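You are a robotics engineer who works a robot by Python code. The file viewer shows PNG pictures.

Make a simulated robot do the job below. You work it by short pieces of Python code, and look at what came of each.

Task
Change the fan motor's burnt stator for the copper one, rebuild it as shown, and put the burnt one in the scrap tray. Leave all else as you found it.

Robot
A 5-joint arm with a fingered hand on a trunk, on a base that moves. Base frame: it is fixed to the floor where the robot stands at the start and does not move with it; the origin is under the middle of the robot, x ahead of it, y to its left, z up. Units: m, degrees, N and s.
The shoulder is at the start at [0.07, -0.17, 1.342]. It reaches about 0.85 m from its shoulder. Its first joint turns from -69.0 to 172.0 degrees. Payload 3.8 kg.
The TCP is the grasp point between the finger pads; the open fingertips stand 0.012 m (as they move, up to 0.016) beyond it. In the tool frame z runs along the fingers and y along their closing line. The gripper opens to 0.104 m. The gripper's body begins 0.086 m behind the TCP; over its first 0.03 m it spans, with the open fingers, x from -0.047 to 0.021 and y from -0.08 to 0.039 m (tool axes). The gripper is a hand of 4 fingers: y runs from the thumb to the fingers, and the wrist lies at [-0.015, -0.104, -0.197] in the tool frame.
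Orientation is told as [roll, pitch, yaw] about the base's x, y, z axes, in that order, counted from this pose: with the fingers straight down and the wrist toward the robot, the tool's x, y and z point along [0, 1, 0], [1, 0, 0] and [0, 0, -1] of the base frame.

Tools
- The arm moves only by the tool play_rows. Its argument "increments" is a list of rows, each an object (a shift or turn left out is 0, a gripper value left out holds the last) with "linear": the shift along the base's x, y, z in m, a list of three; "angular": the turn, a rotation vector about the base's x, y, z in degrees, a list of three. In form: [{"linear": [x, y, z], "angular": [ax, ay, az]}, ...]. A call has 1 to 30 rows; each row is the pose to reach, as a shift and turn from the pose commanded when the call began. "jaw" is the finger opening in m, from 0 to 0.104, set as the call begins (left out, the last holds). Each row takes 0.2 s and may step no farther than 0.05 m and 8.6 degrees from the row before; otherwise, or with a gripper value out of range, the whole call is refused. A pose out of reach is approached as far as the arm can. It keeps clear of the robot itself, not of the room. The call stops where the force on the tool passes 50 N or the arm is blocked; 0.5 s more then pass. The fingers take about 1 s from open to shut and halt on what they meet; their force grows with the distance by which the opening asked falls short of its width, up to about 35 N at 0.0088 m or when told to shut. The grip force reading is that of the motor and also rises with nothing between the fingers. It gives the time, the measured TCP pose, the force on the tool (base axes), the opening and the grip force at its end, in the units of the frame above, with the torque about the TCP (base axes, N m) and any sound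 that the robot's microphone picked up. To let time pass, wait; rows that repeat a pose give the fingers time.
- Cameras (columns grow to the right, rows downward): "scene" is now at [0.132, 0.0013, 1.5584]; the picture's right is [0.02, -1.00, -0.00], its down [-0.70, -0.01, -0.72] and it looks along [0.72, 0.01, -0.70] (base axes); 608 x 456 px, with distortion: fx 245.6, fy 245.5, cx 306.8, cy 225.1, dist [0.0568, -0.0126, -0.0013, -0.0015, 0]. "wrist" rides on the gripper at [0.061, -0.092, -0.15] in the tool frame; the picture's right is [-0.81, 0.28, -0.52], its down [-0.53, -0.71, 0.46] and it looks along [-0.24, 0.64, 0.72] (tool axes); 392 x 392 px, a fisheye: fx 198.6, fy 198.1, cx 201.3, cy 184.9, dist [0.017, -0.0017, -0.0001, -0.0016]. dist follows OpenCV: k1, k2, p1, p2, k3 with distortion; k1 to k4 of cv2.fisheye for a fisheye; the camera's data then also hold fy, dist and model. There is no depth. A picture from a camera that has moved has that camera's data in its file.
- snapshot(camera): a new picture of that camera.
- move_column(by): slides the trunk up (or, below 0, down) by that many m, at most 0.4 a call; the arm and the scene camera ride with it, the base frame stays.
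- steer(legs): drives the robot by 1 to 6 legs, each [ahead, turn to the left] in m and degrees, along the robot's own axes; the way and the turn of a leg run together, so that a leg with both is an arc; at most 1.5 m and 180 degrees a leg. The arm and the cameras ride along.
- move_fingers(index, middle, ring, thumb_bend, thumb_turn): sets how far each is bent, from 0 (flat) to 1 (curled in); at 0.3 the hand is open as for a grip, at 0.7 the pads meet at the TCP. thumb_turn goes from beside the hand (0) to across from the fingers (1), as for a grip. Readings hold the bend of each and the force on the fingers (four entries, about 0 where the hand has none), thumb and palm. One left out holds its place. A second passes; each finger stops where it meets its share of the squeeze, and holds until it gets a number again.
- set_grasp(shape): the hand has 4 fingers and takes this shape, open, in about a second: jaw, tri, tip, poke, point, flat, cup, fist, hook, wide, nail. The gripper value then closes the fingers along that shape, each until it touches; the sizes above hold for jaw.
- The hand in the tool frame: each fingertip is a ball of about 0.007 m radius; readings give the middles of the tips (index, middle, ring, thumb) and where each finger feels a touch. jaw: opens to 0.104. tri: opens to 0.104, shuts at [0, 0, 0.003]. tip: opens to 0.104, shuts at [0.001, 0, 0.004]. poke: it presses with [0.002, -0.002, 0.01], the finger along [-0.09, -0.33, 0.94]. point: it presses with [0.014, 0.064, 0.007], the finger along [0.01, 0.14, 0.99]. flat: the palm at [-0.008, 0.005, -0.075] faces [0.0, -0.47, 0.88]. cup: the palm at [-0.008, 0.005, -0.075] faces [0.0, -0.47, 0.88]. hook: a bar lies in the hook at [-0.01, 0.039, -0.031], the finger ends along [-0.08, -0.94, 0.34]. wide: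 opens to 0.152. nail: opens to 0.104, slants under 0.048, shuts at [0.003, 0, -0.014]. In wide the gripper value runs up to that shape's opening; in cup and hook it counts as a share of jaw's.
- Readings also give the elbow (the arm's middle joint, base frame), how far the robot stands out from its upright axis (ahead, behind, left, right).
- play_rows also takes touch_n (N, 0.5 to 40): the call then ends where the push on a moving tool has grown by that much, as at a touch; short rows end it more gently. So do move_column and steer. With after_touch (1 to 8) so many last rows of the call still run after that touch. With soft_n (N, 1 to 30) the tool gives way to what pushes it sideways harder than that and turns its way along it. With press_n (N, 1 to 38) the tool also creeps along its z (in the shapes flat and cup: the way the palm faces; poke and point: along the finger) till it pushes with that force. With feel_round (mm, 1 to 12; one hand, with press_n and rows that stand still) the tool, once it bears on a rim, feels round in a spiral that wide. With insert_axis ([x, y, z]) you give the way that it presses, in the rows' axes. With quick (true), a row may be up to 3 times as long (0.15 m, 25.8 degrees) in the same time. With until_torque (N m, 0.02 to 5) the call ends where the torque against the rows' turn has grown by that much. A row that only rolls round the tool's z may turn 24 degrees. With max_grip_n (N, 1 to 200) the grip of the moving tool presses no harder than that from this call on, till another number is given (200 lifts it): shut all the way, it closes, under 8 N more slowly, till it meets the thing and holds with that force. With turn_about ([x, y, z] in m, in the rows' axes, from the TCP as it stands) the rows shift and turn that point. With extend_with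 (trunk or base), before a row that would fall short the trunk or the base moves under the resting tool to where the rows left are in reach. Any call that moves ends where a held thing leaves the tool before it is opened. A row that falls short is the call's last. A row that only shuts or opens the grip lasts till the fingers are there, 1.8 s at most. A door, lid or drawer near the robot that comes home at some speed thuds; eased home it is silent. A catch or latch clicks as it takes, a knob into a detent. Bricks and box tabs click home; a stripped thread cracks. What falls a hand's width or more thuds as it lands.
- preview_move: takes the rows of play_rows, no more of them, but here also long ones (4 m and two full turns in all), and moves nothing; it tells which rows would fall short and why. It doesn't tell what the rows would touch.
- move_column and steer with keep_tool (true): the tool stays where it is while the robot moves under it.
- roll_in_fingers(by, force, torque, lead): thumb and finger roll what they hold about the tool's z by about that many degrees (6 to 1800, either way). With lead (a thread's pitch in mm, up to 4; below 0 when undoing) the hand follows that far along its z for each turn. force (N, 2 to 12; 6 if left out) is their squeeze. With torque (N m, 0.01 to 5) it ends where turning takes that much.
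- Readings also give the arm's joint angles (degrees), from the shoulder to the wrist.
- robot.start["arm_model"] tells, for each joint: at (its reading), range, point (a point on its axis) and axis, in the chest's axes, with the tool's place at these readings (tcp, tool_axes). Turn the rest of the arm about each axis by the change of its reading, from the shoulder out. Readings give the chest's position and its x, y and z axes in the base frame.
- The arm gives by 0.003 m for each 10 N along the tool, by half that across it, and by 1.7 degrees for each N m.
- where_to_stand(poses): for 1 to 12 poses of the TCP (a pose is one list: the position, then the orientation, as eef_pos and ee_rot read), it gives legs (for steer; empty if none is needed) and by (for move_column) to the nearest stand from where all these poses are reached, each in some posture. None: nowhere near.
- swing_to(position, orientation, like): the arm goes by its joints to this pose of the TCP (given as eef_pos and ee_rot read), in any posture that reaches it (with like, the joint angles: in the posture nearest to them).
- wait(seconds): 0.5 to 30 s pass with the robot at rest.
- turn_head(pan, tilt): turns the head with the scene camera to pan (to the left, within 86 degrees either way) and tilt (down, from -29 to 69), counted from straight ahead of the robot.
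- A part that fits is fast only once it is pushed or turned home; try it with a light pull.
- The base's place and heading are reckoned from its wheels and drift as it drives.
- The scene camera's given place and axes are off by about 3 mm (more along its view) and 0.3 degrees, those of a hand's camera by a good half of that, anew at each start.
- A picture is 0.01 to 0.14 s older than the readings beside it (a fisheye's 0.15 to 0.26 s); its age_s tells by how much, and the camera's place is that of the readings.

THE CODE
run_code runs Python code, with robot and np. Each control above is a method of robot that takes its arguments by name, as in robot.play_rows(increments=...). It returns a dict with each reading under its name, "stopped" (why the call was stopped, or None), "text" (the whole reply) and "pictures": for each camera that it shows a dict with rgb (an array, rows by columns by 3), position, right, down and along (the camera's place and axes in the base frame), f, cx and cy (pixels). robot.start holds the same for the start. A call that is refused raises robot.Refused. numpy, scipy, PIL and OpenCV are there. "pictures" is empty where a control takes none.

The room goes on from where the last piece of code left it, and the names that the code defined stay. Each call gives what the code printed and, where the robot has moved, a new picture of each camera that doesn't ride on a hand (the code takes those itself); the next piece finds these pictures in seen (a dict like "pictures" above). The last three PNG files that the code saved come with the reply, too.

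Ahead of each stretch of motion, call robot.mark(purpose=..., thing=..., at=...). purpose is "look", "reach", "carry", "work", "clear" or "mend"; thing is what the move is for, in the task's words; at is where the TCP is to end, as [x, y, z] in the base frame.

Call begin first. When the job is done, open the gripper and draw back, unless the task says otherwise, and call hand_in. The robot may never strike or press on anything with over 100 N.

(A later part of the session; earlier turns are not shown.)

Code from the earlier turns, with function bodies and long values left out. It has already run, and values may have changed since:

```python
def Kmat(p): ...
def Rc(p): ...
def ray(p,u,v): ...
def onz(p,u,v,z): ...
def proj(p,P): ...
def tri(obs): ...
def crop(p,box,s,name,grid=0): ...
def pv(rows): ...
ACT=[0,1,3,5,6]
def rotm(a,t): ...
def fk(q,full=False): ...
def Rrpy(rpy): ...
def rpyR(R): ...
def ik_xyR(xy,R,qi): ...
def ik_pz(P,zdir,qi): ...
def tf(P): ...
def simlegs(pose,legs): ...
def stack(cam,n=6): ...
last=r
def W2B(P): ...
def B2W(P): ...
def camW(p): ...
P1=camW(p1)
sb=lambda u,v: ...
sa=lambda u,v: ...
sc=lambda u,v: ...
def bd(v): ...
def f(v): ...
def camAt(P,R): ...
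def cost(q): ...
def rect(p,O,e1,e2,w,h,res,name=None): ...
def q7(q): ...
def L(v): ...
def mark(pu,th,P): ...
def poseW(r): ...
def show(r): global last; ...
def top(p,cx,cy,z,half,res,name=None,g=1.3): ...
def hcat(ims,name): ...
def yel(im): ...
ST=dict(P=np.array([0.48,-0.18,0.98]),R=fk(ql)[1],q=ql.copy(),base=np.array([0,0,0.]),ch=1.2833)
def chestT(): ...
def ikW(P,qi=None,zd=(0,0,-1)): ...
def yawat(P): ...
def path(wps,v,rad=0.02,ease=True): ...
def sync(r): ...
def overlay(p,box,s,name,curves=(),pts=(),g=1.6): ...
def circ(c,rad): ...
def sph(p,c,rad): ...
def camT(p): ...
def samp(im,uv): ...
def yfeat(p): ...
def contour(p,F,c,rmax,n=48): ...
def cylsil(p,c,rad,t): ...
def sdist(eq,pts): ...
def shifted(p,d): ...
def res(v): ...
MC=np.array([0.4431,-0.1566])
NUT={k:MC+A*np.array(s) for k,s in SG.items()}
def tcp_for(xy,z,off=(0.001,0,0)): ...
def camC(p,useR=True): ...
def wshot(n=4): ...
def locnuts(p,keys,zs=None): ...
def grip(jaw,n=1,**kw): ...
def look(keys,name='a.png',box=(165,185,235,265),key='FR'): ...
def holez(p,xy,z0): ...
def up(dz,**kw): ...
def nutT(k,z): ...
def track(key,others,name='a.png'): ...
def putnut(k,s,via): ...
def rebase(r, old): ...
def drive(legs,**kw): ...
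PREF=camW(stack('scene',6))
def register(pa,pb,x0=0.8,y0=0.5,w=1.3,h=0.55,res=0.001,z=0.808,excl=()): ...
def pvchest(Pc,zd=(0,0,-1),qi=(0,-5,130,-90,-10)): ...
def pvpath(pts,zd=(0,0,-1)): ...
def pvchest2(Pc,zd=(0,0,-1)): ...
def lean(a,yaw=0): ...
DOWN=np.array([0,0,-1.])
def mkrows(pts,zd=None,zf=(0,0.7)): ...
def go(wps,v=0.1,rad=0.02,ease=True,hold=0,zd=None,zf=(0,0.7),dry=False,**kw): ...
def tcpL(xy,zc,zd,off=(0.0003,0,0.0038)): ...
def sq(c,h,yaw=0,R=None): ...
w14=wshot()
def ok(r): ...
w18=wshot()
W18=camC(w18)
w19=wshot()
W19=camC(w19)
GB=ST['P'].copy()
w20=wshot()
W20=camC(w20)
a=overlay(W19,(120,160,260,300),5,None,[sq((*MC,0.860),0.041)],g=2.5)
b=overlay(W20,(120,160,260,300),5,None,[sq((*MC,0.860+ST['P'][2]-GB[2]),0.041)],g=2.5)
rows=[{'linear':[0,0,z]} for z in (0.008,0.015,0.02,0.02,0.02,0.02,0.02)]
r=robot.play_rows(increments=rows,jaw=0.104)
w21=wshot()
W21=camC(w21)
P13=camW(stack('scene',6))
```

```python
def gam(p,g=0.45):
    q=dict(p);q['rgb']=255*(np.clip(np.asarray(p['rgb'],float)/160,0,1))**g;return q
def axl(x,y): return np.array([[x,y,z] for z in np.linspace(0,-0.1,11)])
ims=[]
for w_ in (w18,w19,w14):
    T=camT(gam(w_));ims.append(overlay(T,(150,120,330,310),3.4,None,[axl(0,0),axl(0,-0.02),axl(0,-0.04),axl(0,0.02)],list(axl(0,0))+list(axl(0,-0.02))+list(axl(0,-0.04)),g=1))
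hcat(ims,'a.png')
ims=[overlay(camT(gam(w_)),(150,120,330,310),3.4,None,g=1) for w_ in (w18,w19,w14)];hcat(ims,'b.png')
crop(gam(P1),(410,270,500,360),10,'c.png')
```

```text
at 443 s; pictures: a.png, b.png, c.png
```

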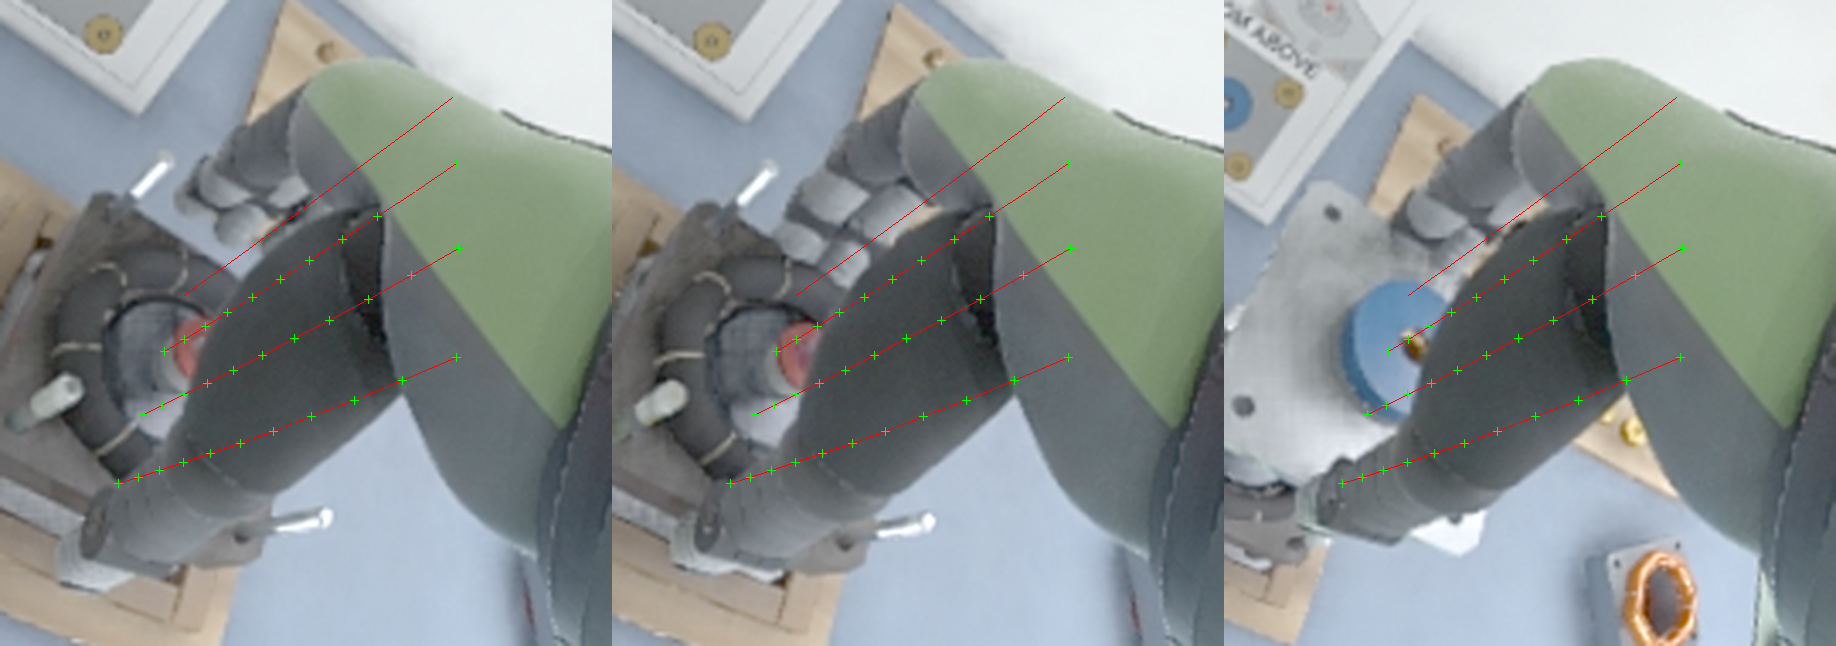

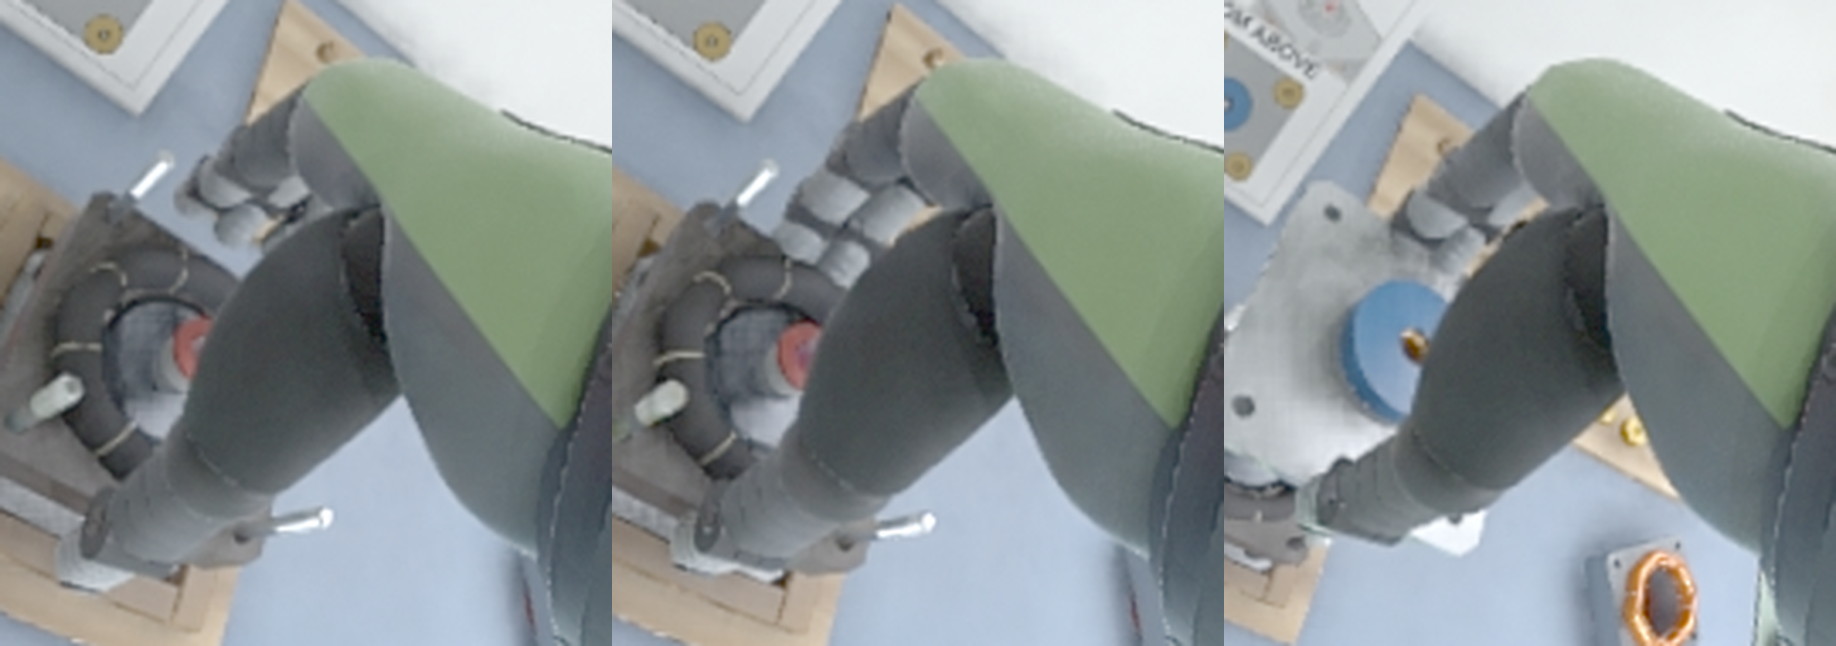

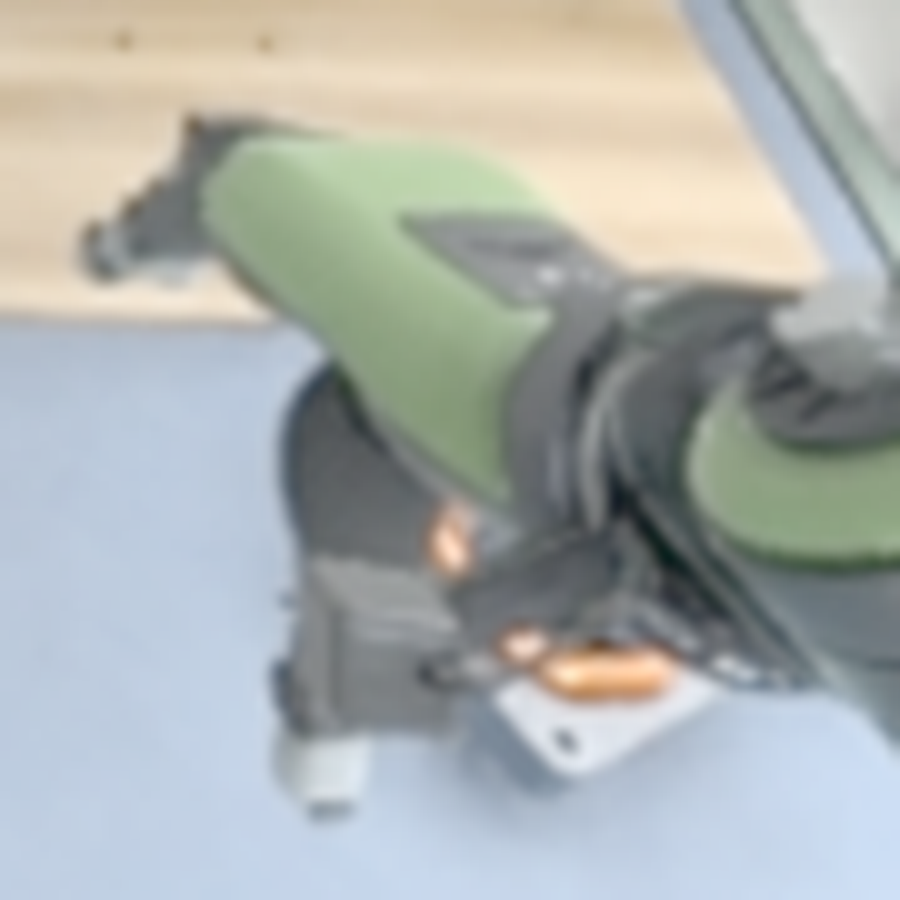

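```python
ST['zd']=ST['R'][:,2].copy()
mark('reach','burnt stator',(0.4438,-0.150,0.8575))
r=ok(go([(0.4438,-0.150,0.885),(0.4438,-0.150,0.872)],v=0.04,rad=0.01,zd=DOWN,hold=2))
r=go([(0.4438,-0.150,0.8575)],v=0.012,ease=False,touch_n=1.5,hold=2);print(r['fingertips'])
w22=wshot();W22=camC(w22)
overlay(W22,(100,130,300,330),5,'a.png',[sq((*MC,0.860),0.041),sq((*MC,0.840),0.041)]+[circ((*n_,0.890),0.0025) for n_ in NUT.values()],g=2.5)
```

```text
t 444.3 stop None P [ 0.4424 -0.1513  0.872 ] rpy [0.  0.2 0.8] F [ 0.  -0.3 -0.3] T [-0.01 -0.02 -0.01] open 0.0963 gf 0.0 ff [0.1, 0.1, 0.0, 0.0, 0.0, 0.0] chestz 1.2827 q [ -2.6  -0.5 125.2 -85.8  -0.8]
  | mean force: [0.3, -0.13, -0.12]
  | joints allow a turn about the tool's z of: [0.0, 0.0]
  cmd [ 0.4438 -0.15    0.872 ] [-0.  -0.   0.9] fk [ 0.4424 -0.1502  0.8724]
t 446.8 stop stopped in row 9: the force on the tool changed by as much as was asked; the commanded pose now lies on the row's line, as far along as the tool got P [ 0.4445 -0.1501  0.8581] rpy [0.  0.2 0.8] F [0.1 0.  0.9] T [-0.05  0.03  0.  ] open 0.0963 gf 0.1 ff [0.0, 0.1, 0.1, 0.0, 0.0, 1.0] chestz 1.2827 q [ -3.5  -0.4 123.1 -82.8  -0.8]
  | mean force: [0.01, -0.15, 0.92]
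  | joints allow a turn about the tool's z of: [0.0, 0.0]
  | stopped in row 9: the force on the tool changed by as much as was asked; the commanded pose now lies on the row's line, as far along as the tool got
  cmd [ 0.4438 -0.15    0.8579] [ 0.  -0.   0.8] fk [ 0.4433 -0.1508  0.8587]
[[0.006, 0.0579, 0.0034], [-0.0115, 0.059, 0.0039], [-0.0274, 0.0592, -0.0003], [0.0004, -0.0586, 0.0026]]
at 447 s; pictures: scene, a.png
```

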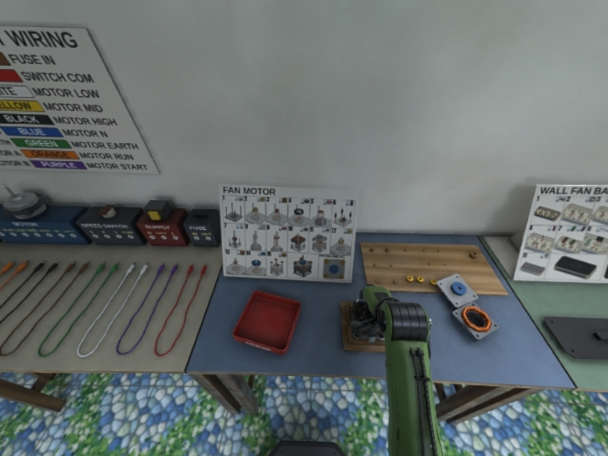

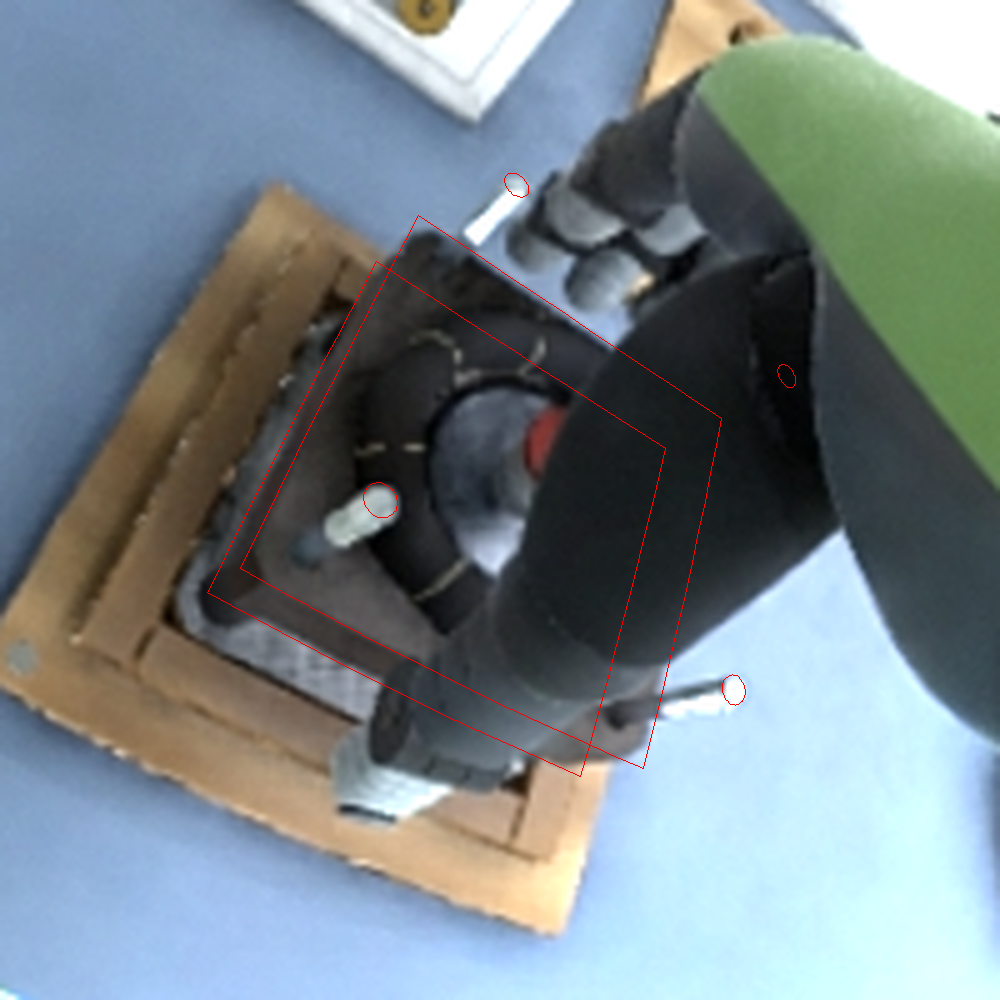

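```python
r=ok(go([ST['P']+[0,0,0.001]],v=0.01,ease=False,hold=1))
r=grip(0.0,n=6,max_grip_n=7)
w23=wshot();W23=camC(w23)
overlay(W23,(100,130,300,330),5,'a.png',[sq((*MC,0.860),0.041)]+[circ((*n_,0.890),0.0025) for n_ in NUT.values()],g=2.5)
```

```text
t 449.3 stop None P [ 0.4427 -0.15    0.8582] rpy [0.  0.2 0.8] F [0.5 0.  0.1] T [0.01 0.02 0.03] open 0.0963 gf 0.0 ff [0.0, 0.0, 0.1, 0.1, 0.0, 0.1] chestz 1.2827 q [ -3.4  -0.5 123.3 -83.   -0.8]
  | joints allow a turn about the tool's z of: [0.0, 0.0]
  cmd [ 0.4438 -0.15    0.8589] [-0.  -0.   0.8] fk [ 0.4437 -0.1501  0.8603]
t 451.6 stop None P [ 0.4458 -0.1493  0.8683] rpy [ 0.1 -0.2  0.5] F [ 0.4  1.1 24.1] T [ 0.16  0.31 -0.06] open 0.0581 gf 7.5 ff [0.1, 0.0, 0.0, 0.0, 0.1, 0.0] chestz 1.2817 q [ -2.5  -0.5 124.2 -84.7  -0.6]
  | mean force: [0.44, 0.26, 6.53]
  | joints allow a turn about the tool's z of: [0.0, 0.0]
[[0.0059, 0.0334, 0.0039], [-0.0119, 0.0392, 0.0036], [-0.0268, 0.0349, 0.0002], [0.0007, -0.0354, 0.0034]]
at 452 s; pictures: scene, a.png
```

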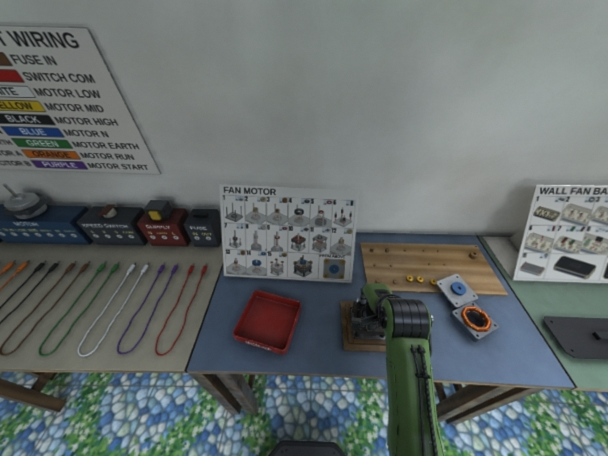

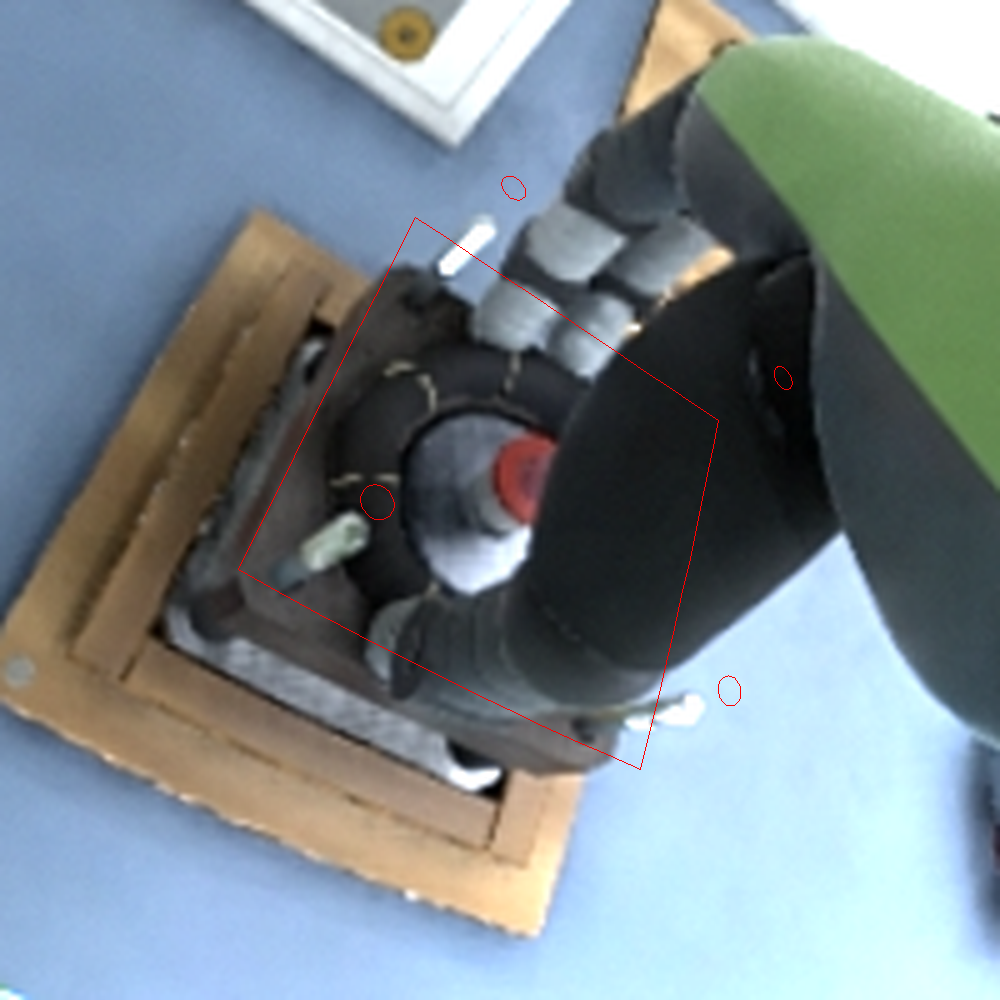

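```python
mark('mend','burnt stator',ST['P'])
r=grip(0.092,n=8);print(r['bend'])
w24=wshot();W24=camC(w24)
overlay(W24,(100,130,300,330),5,'a.png',[sq((*MC,0.860),0.041)]+[circ((*n_,0.890),0.0025) for n_ in NUT.values()],g=2.5)
```

```text
t 454.6 stop None P [ 0.4458 -0.1499  0.8686] rpy [ 0.1 -0.2  0.5] F [-0.3 -0.9 -0.1] T [ 0.01 -0.    0.  ] open 0.0937 gf 0.2 ff [0.0, 0.0, 0.1, 0.0, 0.0, 0.0] chestz 1.2815 q [ -2.6  -0.4 124.3 -84.4  -0.6]
  | mean force: [-0.47, 0.24, 3.39]
  | joints allow a turn about the tool's z of: [0.0, 0.0]
[[0.0056, 0.0527, 0.0039], [-0.0109, 0.0526, 0.0043], [-0.0283, 0.0533, 0.0015], [-0.0002, -0.0545, 0.0028]]
[0.34, 0.35, 0.35, 0.33, 0.98]
at 455 s; pictures: scene, a.png
```

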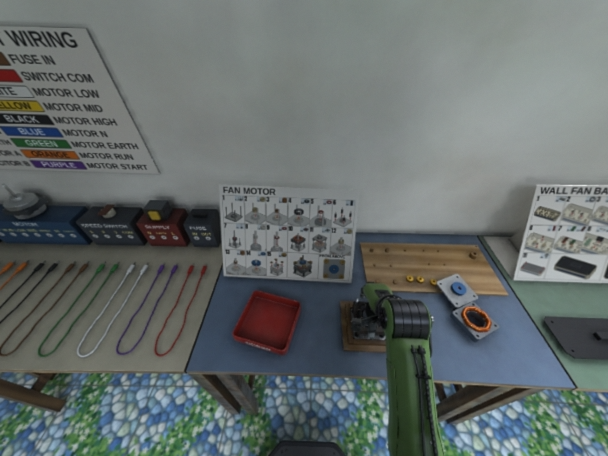

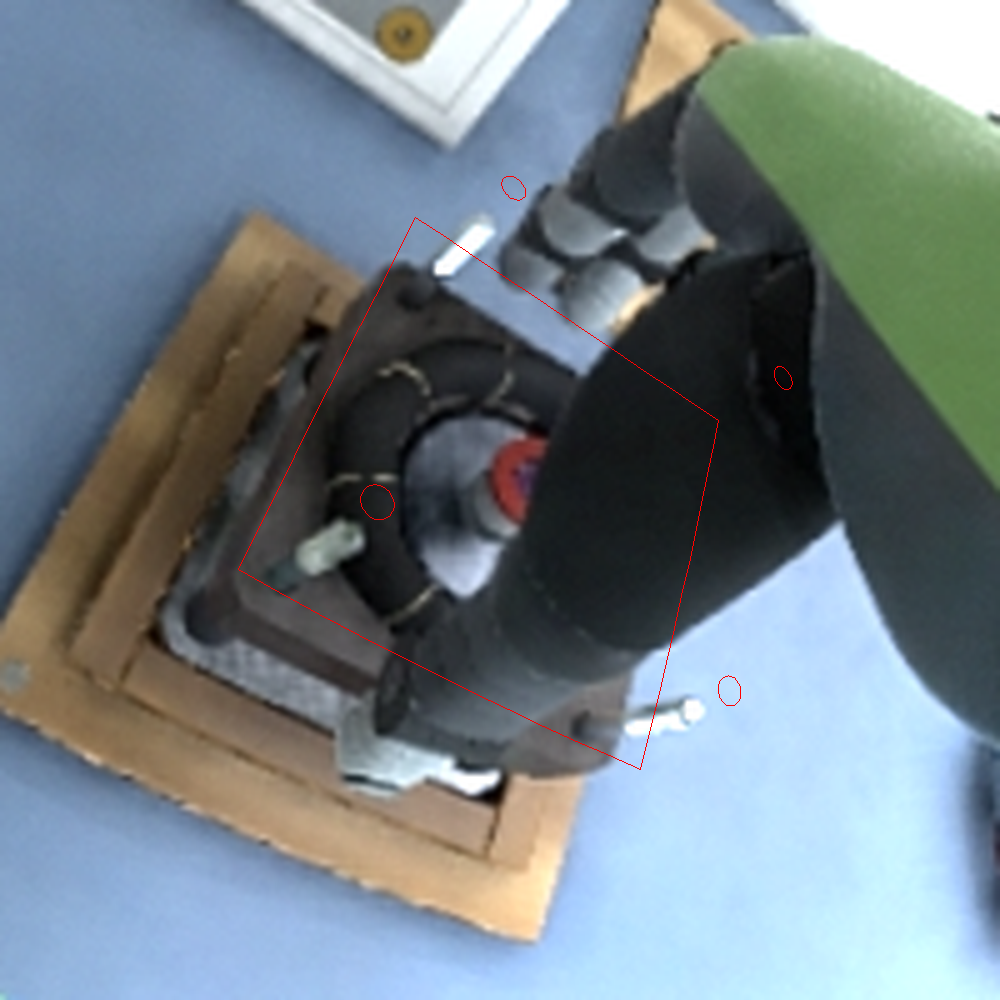

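```python
sync(last);print(ST['P'],rpyR(ST['R']));ST['zd']=ST['R'][:,2].copy()
mark('reach','burnt stator',(0.4445,-0.153,0.857))
r=go([(0.4445,-0.153,0.862),(0.4445,-0.153,0.854)],v=0.012,ease=False,touch_n=1.5,zd=DOWN,zf=(0,0.4))
r=grip(0.081,n=5);print(r['bend'])
w25=wshot();W25=camC(w25)
overlay(W25,(100,130,300,330),5,'a.png',[sq((*MC,0.860),0.041)]+[circ((*n_,0.890),0.0025) for n_ in NUT.values()],g=2.5)
```

```text
[ 0.4459 -0.1503  0.8679] [ 0.1    -0.2     0.5237]
t 455.8 stop stopped in row 3: the force on the tool changed by as much as was asked; the commanded pose now lies on the row's line, as far along as the tool got P [ 0.4434 -0.1507  0.8584] rpy [0.1 0.3 0.6] F [0.6 0.3 1. ] T [0.04 0.02 0.03] open 0.0937 gf 0.1 ff [0.1, 0.1, 0.0, 0.0, 0.0, 0.9] chestz 1.2815 q [ -3.5  -0.3 123.  -82.8  -0.6]
  | joints allow a turn about the tool's z of: [0.0, 0.0]
  | stopped in row 3: the force on the tool changed by as much as was asked; the commanded pose now lies on the row's line, as far along as the tool got
  cmd [ 0.4445 -0.153   0.8571] [-0.  -0.   0.2] fk [ 0.4432 -0.1514  0.8569]
t 457.9 stop None P [ 0.4431 -0.1506  0.8583] rpy [0.1 0.2 0.6] F [0.2 0.3 0.7] T [ 0.   -0.04  0.  ] open 0.0802 gf 1.0 ff [0.0, 0.1, 0.0, 0.0, 0.0, 0.8] chestz 1.2815 q [ -3.6  -0.3 123.  -82.7  -0.6]
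  | mean force: [0.44, -0.31, 0.77]
  | joints allow a turn about the tool's z of: [0.0, 0.0]
[[0.0062, 0.0474, 0.0044], [-0.011, 0.047, 0.0034], [-0.0273, 0.0476, 0.0004], [0.0, -0.048, 0.0031]]
[0.39, 0.39, 0.39, 0.39, 0.99]
at 458 s; pictures: scene, a.png
```

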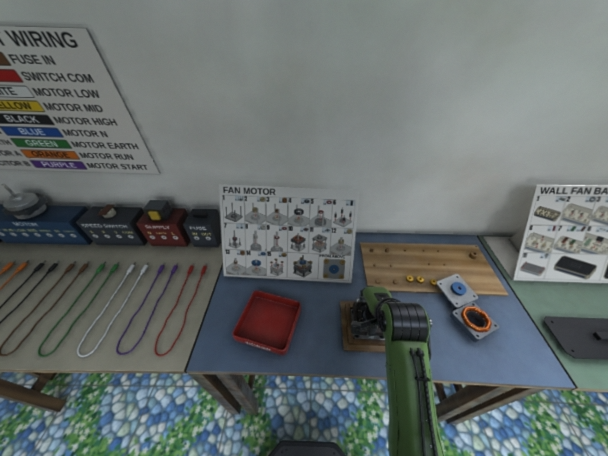

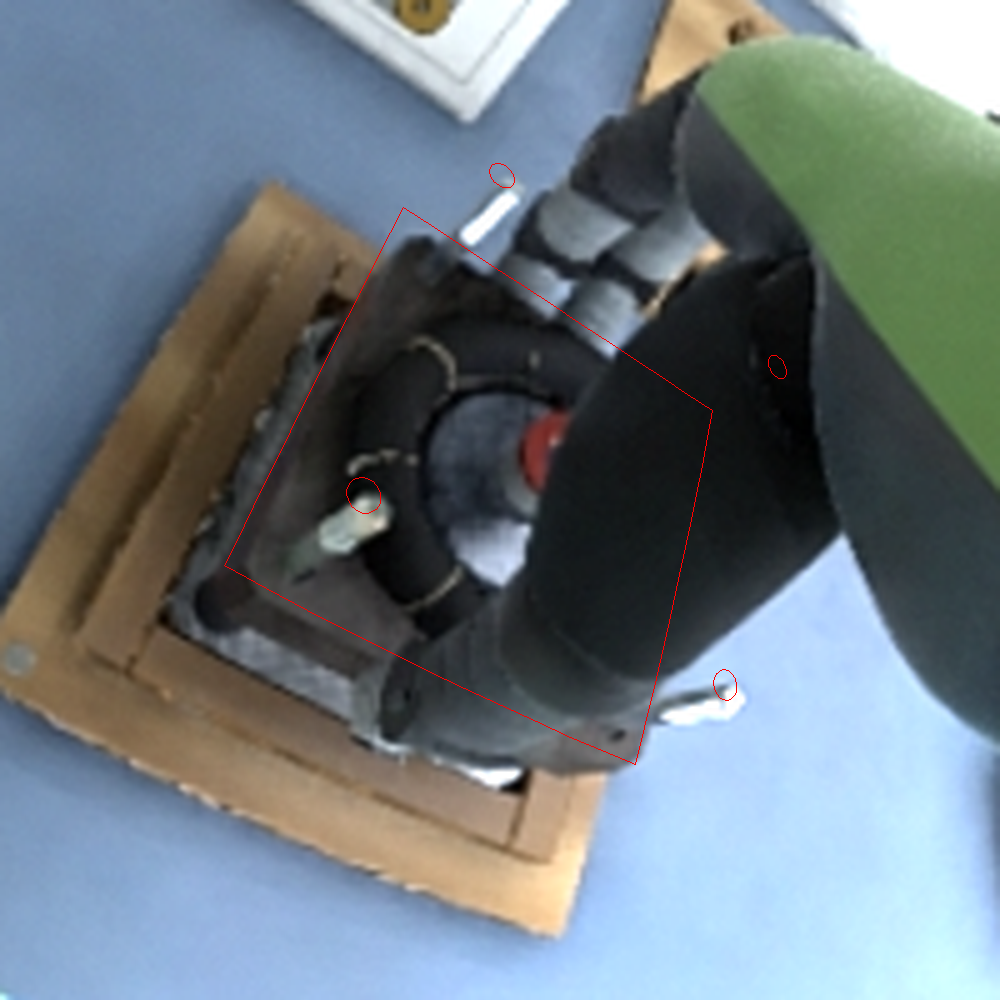

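```python
ST['P']=np.array([0.4440,-0.1508,0.858]);ST['R']=Rrpy([0.05,0.15,0.6])
r=grip(0.076,n=4);print(r['bend'])
w25=wshot();W25=camC(w25)
overlay(W25,(100,130,300,330),5,'a.png',[sq((*MC,0.860),0.041)]+[circ((*n_,0.890),0.0025) for n_ in NUT.values()],g=2.5)
```

```text
t 459.2 stop None P [ 0.4453 -0.1507  0.858 ] rpy [ 0.  -0.1  0.7] F [ 3.5 -0.1  1.9] T [-0.03 -0.17  0.08] open 0.0726 gf 1.8 ff [0.0, 0.0, 0.0, 0.0, 0.1, 0.1] chestz 1.2815 q [ -3.5  -0.4 123.  -82.5  -0.7]
  | mean force: [0.83, -0.26, 1.22]
  | joints allow a turn about the tool's z of: [0.0, 0.0]
[[0.006, 0.0445, 0.0036], [-0.011, 0.044, 0.0037], [-0.0281, 0.0423, -0.0002], [0.0009, -0.0469, 0.0033]]
[0.42, 0.42, 0.43, 0.42, 0.99]
at 459 s; pictures: scene, a.png
```

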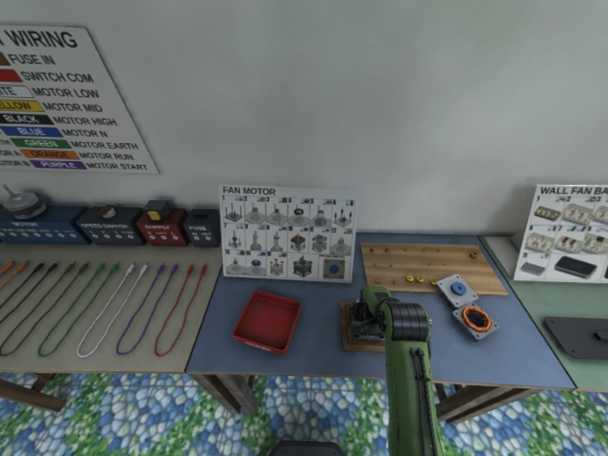

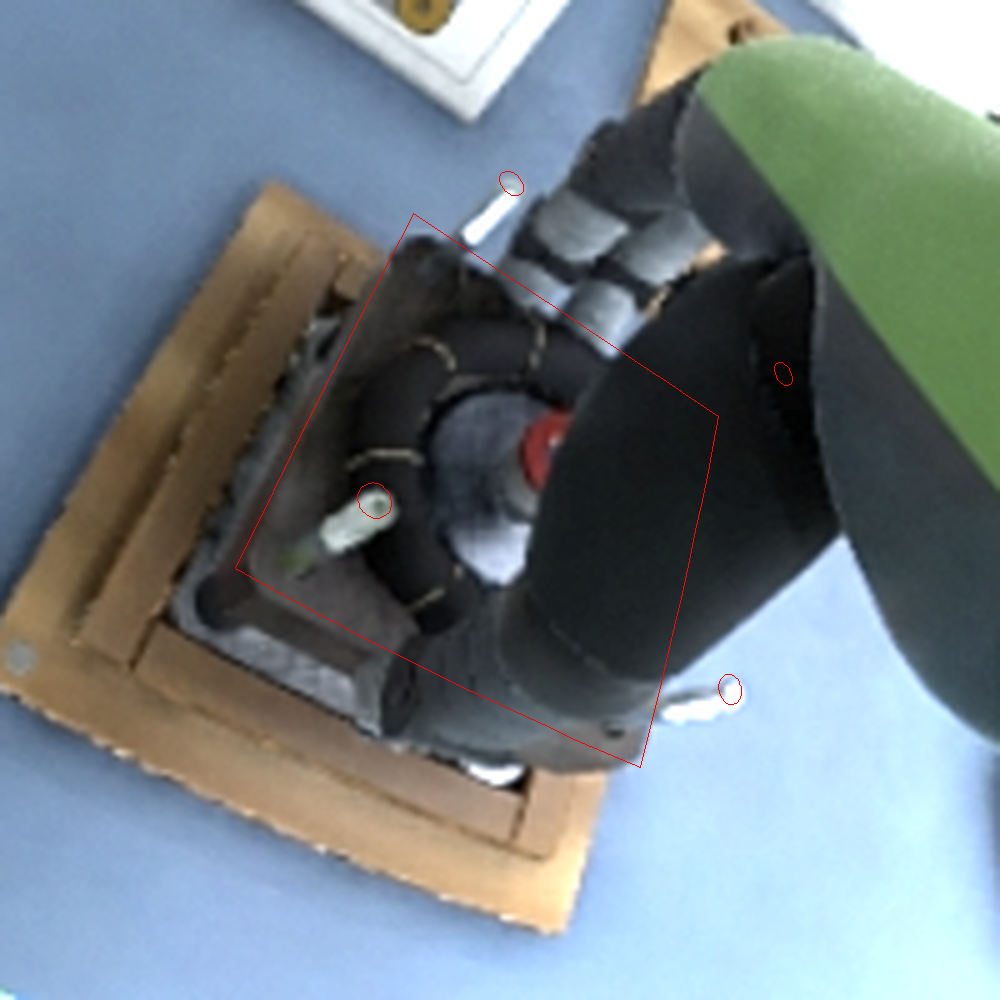

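```python
r=grip(0.072,n=4,max_grip_n=22);print(r['bend'])
w26=wshot();W26=camC(w26)
if abs(poseW(r)[0][2]-0.858)<0.003:
    GB=ST['P'].copy();mark('carry','burnt stator',(0.46,-0.30,0.83))
    r=go([GB+[0,0,0.005]],v=0.007,ease=False,touch_n=14,hold=3);print(r['fingertips'])
w27=wshot();W27=camC(w27)
a=overlay(W26,(120,160,260,300),5,None,[sq((*MC,0.860),0.040)],g=2.5)
b=overlay(W27,(120,160,260,300),5,None,[sq((*MC,0.860),0.040)],g=2.5);hcat([a,b],'a.png')
```

```text
t 460.7 stop None P [ 0.4433 -0.15    0.8574] rpy [0.1 0.2 0.6] F [ 1.3 -0.8  2.2] T [ 0.   -0.07  0.03] open 0.0732 gf 2.4 ff [0.0, 0.1, 0.0, 0.0, 0.1, 0.2] chestz 1.2815 q [ -3.6  -0.3 123.1 -82.7  -0.6]
  | mean force: [0.3, 0.09, 2.3]
  | joints allow a turn about the tool's z of: [0.0, 0.0]
[[0.0054, 0.0439, 0.0043], [-0.0119, 0.0452, 0.0025], [-0.0282, 0.0457, 0.0003], [0.0006, -0.045, 0.0026]]
[0.41, 0.41, 0.41, 0.42, 0.99]
t 462.4 stop None P [ 0.4444 -0.1505  0.8683] rpy [ 0.  -0.3  0.7] F [-0.5  1.4 13.9] T [ 0.04 -0.03 -0.01] open 0.0718 gf 0.6 ff [0.0, 0.1, 0.1, 0.0, 0.0, 0.0] chestz 1.2823 q [ -2.9  -0.3 124.4 -84.4  -0.5]
  | mean force: [0.36, 0.53, 11.25]
  | joints allow a turn about the tool's z of: [0.0, 0.0]
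  cmd [ 0.444  -0.1508  0.863 ] [-0.  -0.   0.7] fk [ 0.4441 -0.1514  0.8676]
[[0.0061, 0.0411, 0.0045], [-0.0111, 0.0427, 0.0035], [-0.0284, 0.0434, 0.0008], [-0.0006, -0.0428, 0.0034]]
at 463 s; pictures: scene, a.png
```

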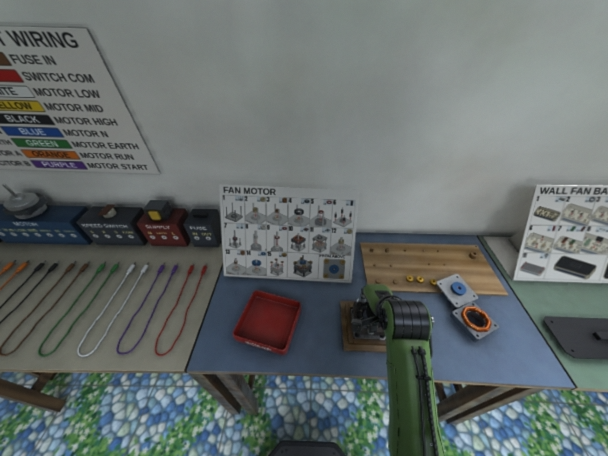

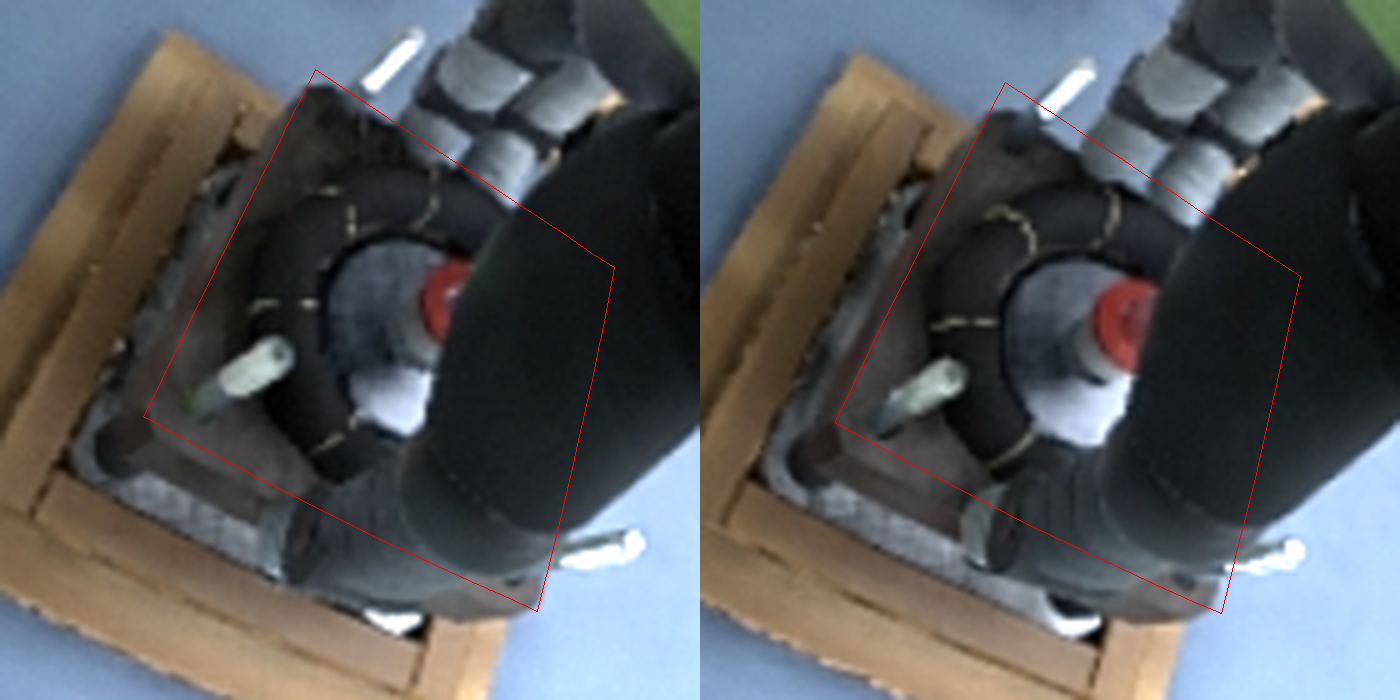

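```python
mark('mend','burnt stator',(0.447,-0.155,0.854))
r=grip(0.098,n=5)
def vsync(r):
    P,R=poseW(r);ST['ch']=r['chest position'][2];q=np.array(r['joint angles'])[ACT];c,Rb=chestT();Pf,Rf=fk(q)
    ST['q']=q;ST['P']=0.3*P+0.7*(c+Rb@Pf+[0.0004,0.0002,-0.0006]);ST['R']=R;ST['zd']=R[:,2].copy();print('  sync',ST['P'],rpyR(R).round(2))
vsync(r)
r=go([(0.4475,-0.155,0.862),(0.4475,-0.155,0.850)],v=0.012,ease=False,touch_n=1.5,zd=DOWN,zf=(0,0.4))
print(r['bend'],r['fingertips'])
def mf(**kw):
    r=robot.move_fingers(**kw);show(r);print('   ',r['bend'],r['fingertips']);return r
r=mf(index=0.46)
```

```text
t 465.6 stop None P [ 0.4445 -0.1504  0.8672] rpy [ 0.1 -0.3  0.7] F [ 0.6 -0.6  0.6] T [ 0.02 -0.01 -0.01] open 0.0959 gf 0.0 ff [0.0, 0.1, 0.0, 0.1, 0.0, 0.1] chestz 1.2816 q [ -2.8  -0.4 124.6 -84.7  -0.5]
  | mean force: [0.18, -0.01, -0.02]
  | joints allow a turn about the tool's z of: [0.0, 0.0]
[[0.0062, 0.0556, 0.0043], [-0.0107, 0.0553, 0.0036], [-0.0278, 0.0566, 0.0003], [0.0, -0.0564, 0.0027]]
  sync [ 0.4444 -0.1505  0.8675] [ 0.1  -0.3   0.72]
t 467.6 stop stopped in row 7: the force on the tool changed by as much as was asked; the commanded pose now lies on the row's line, as far along as the tool got P [ 0.4473 -0.1557  0.8523] rpy [-0.1  0.2 -0.1] F [0.  0.  0.4] T [-0.    0.04 -0.01] open 0.0959 gf 0.2 ff [0.1, 0.1, 0.0, 0.0, 0.0, 0.6] chestz 1.2816 q [ -3.2   0.4 121.9 -82.    0.3]
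  | joints allow a turn about the tool's z of: [0.0, 0.0]
  | stopped in row 7: the force on the tool changed by as much as was asked; the commanded pose now lies on the row's line, as far along as the tool got
  cmd [ 0.4475 -0.155   0.8523] [-0.  -0.  -0.2] fk [ 0.4468 -0.1558  0.8533]
[0.32, 0.33, 0.32, 0.34, 0.98] [[0.0062, 0.0556, 0.0043], [-0.0107, 0.0553, 0.0036], [-0.0278, 0.0566, 0.0003], [0.0, -0.0564, 0.0027]]
t 468.9 stop None P [ 0.4472 -0.1556  0.8523] rpy [-0.1  0.2 -0.1] F [-0.2  0.6  0.6] T [ 0.02  0.02 -0.03] open 0.0925 gf 0.4 ff [0.1, 0.0, 0.0, 0.1, 0.1, 0.8] chestz 1.2816 q [ -3.2   0.4 121.9 -82.    0.3]
  | mean force: [0.15, -0.05, 0.57]
    [0.36, 0.33, 0.32, 0.34, 0.98] [[0.0069, 0.0503, 0.0046], [-0.0107, 0.0553, 0.0036], [-0.0278, 0.0566, 0.0003], [0.0, -0.0564, 0.0027]]
at 469 s; pictures: scene
```

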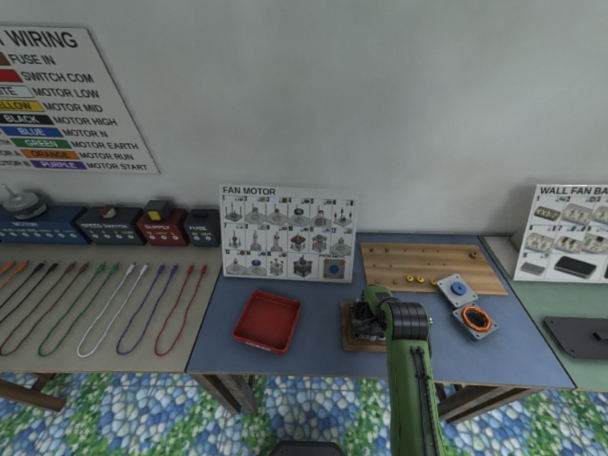

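```python
def wt(s=1.0):
    r=robot.wait(seconds=s);show(r);print('   ',r['bend'],r['fingertips']);return r
r=wt(1.5)
w28=wshot();W28=camC(w28)
overlay(W28,(120,160,260,300),7,'a.png',[sq((*MC,0.860),0.040)]+[circ((*n_,0.890),0.0025) for n_ in NUT.values()],g=2.5)
```

```text
t 470.4 stop None P [ 0.4478 -0.1557  0.8525] rpy [-0.1  0.1 -0.1] F [2.  0.8 0.4] T [ 0.02 -0.02  0.01] open 0.0829 gf 0.3 ff [0.2, 0.0, 0.1, 0.1, 0.0, 0.4] chestz 1.2816 q [ -3.2   0.4 121.9 -81.9   0.4]
  | mean force: [1.06, -0.9, 0.88]
    [0.44, 0.33, 0.32, 0.34, 0.98] [[0.0054, 0.0409, 0.0035], [-0.0107, 0.0553, 0.0036], [-0.0278, 0.0566, 0.0003], [0.0005, -0.0568, 0.0023]]
at 470 s; pictures: scene, a.png
```

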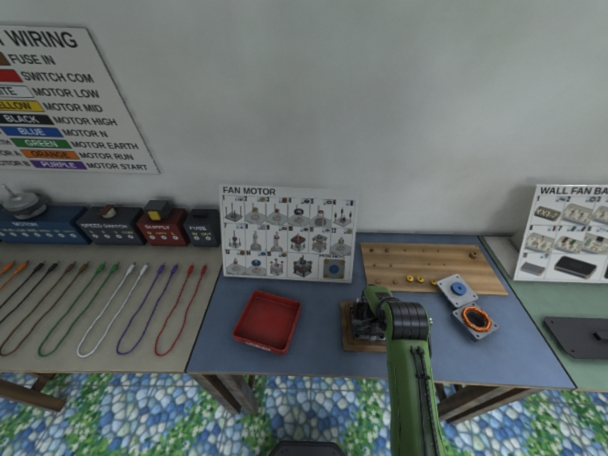

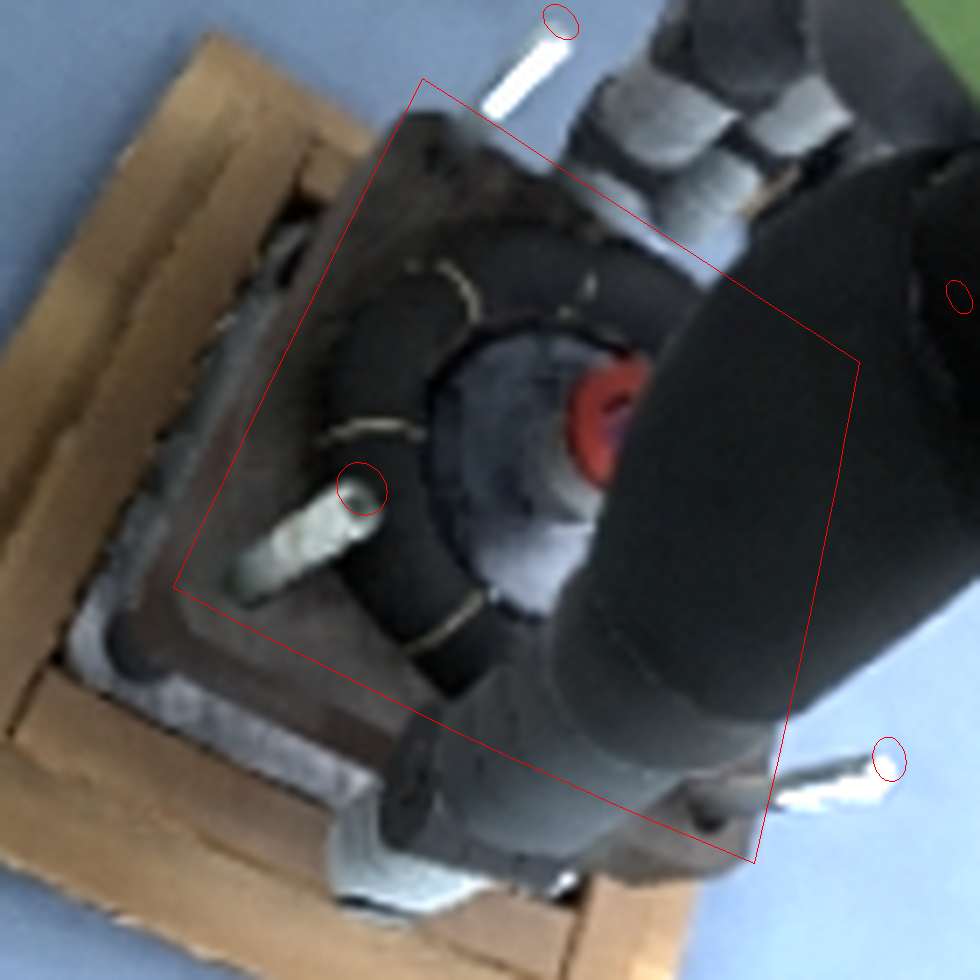

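```python
r=mf(index=0.48,middle=0.48,ring=0.47,thumb_bend=0.40)
r=wt(1.5)
w28=wshot();W28=camC(w28)
overlay(W28,(120,160,260,300),7,'a.png',[sq((*MC,0.860),0.040)]+[circ((*n_,0.890),0.0025) for n_ in NUT.values()],g=2.5)
```

```text
t 471.6 stop None P [ 0.4495 -0.1543  0.8538] rpy [-0.2 -0.2  0. ] F [3.8 0.  1. ] T [-0.04 -0.36  0.11] open 0.0738 gf 0.3 ff [0.0, 0.1, 0.0, 0.0, 0.0, 0.2] chestz 1.2816 q [ -3.4   0.3 122.  -81.4   0.2]
  | mean force: [2.25, -1.33, 0.98]
    [0.46, 0.45, 0.45, 0.39, 0.97] [[0.0058, 0.0384, 0.0045], [-0.011, 0.0394, 0.0041], [-0.0277, 0.0399, 0.0008], [0.002, -0.0505, 0.0028]]
t 473.1 stop None P [ 0.4491 -0.1542  0.8534] rpy [-0.2  0.   0. ] F [ 3.8 -0.5  0.8] T [-0.04 -0.07  0.07] open 0.0718 gf 5.3 ff [3.1, 2.6, 1.2, 0.0, 3.1, 0.4] chestz 1.2816 q [ -3.3   0.3 121.9 -81.6   0.2]
  | mean force: [3.17, -1.77, 1.75]
  | touch: [[0.006, 0.0361, 0.0034], [-0.0115, 0.0364, 0.0036], [-0.0279, 0.0356, -0.0006], [0.0016, -0.0458, 0.0006]]
    [0.46, 0.46, 0.45, 0.41, 0.98] [[0.0058, 0.0384, 0.0045], [-0.0107, 0.0387, 0.0042], [-0.0279, 0.0397, 0.0001], [0.002, -0.0492, 0.0027]]
at 473 s; pictures: scene, a.png
```

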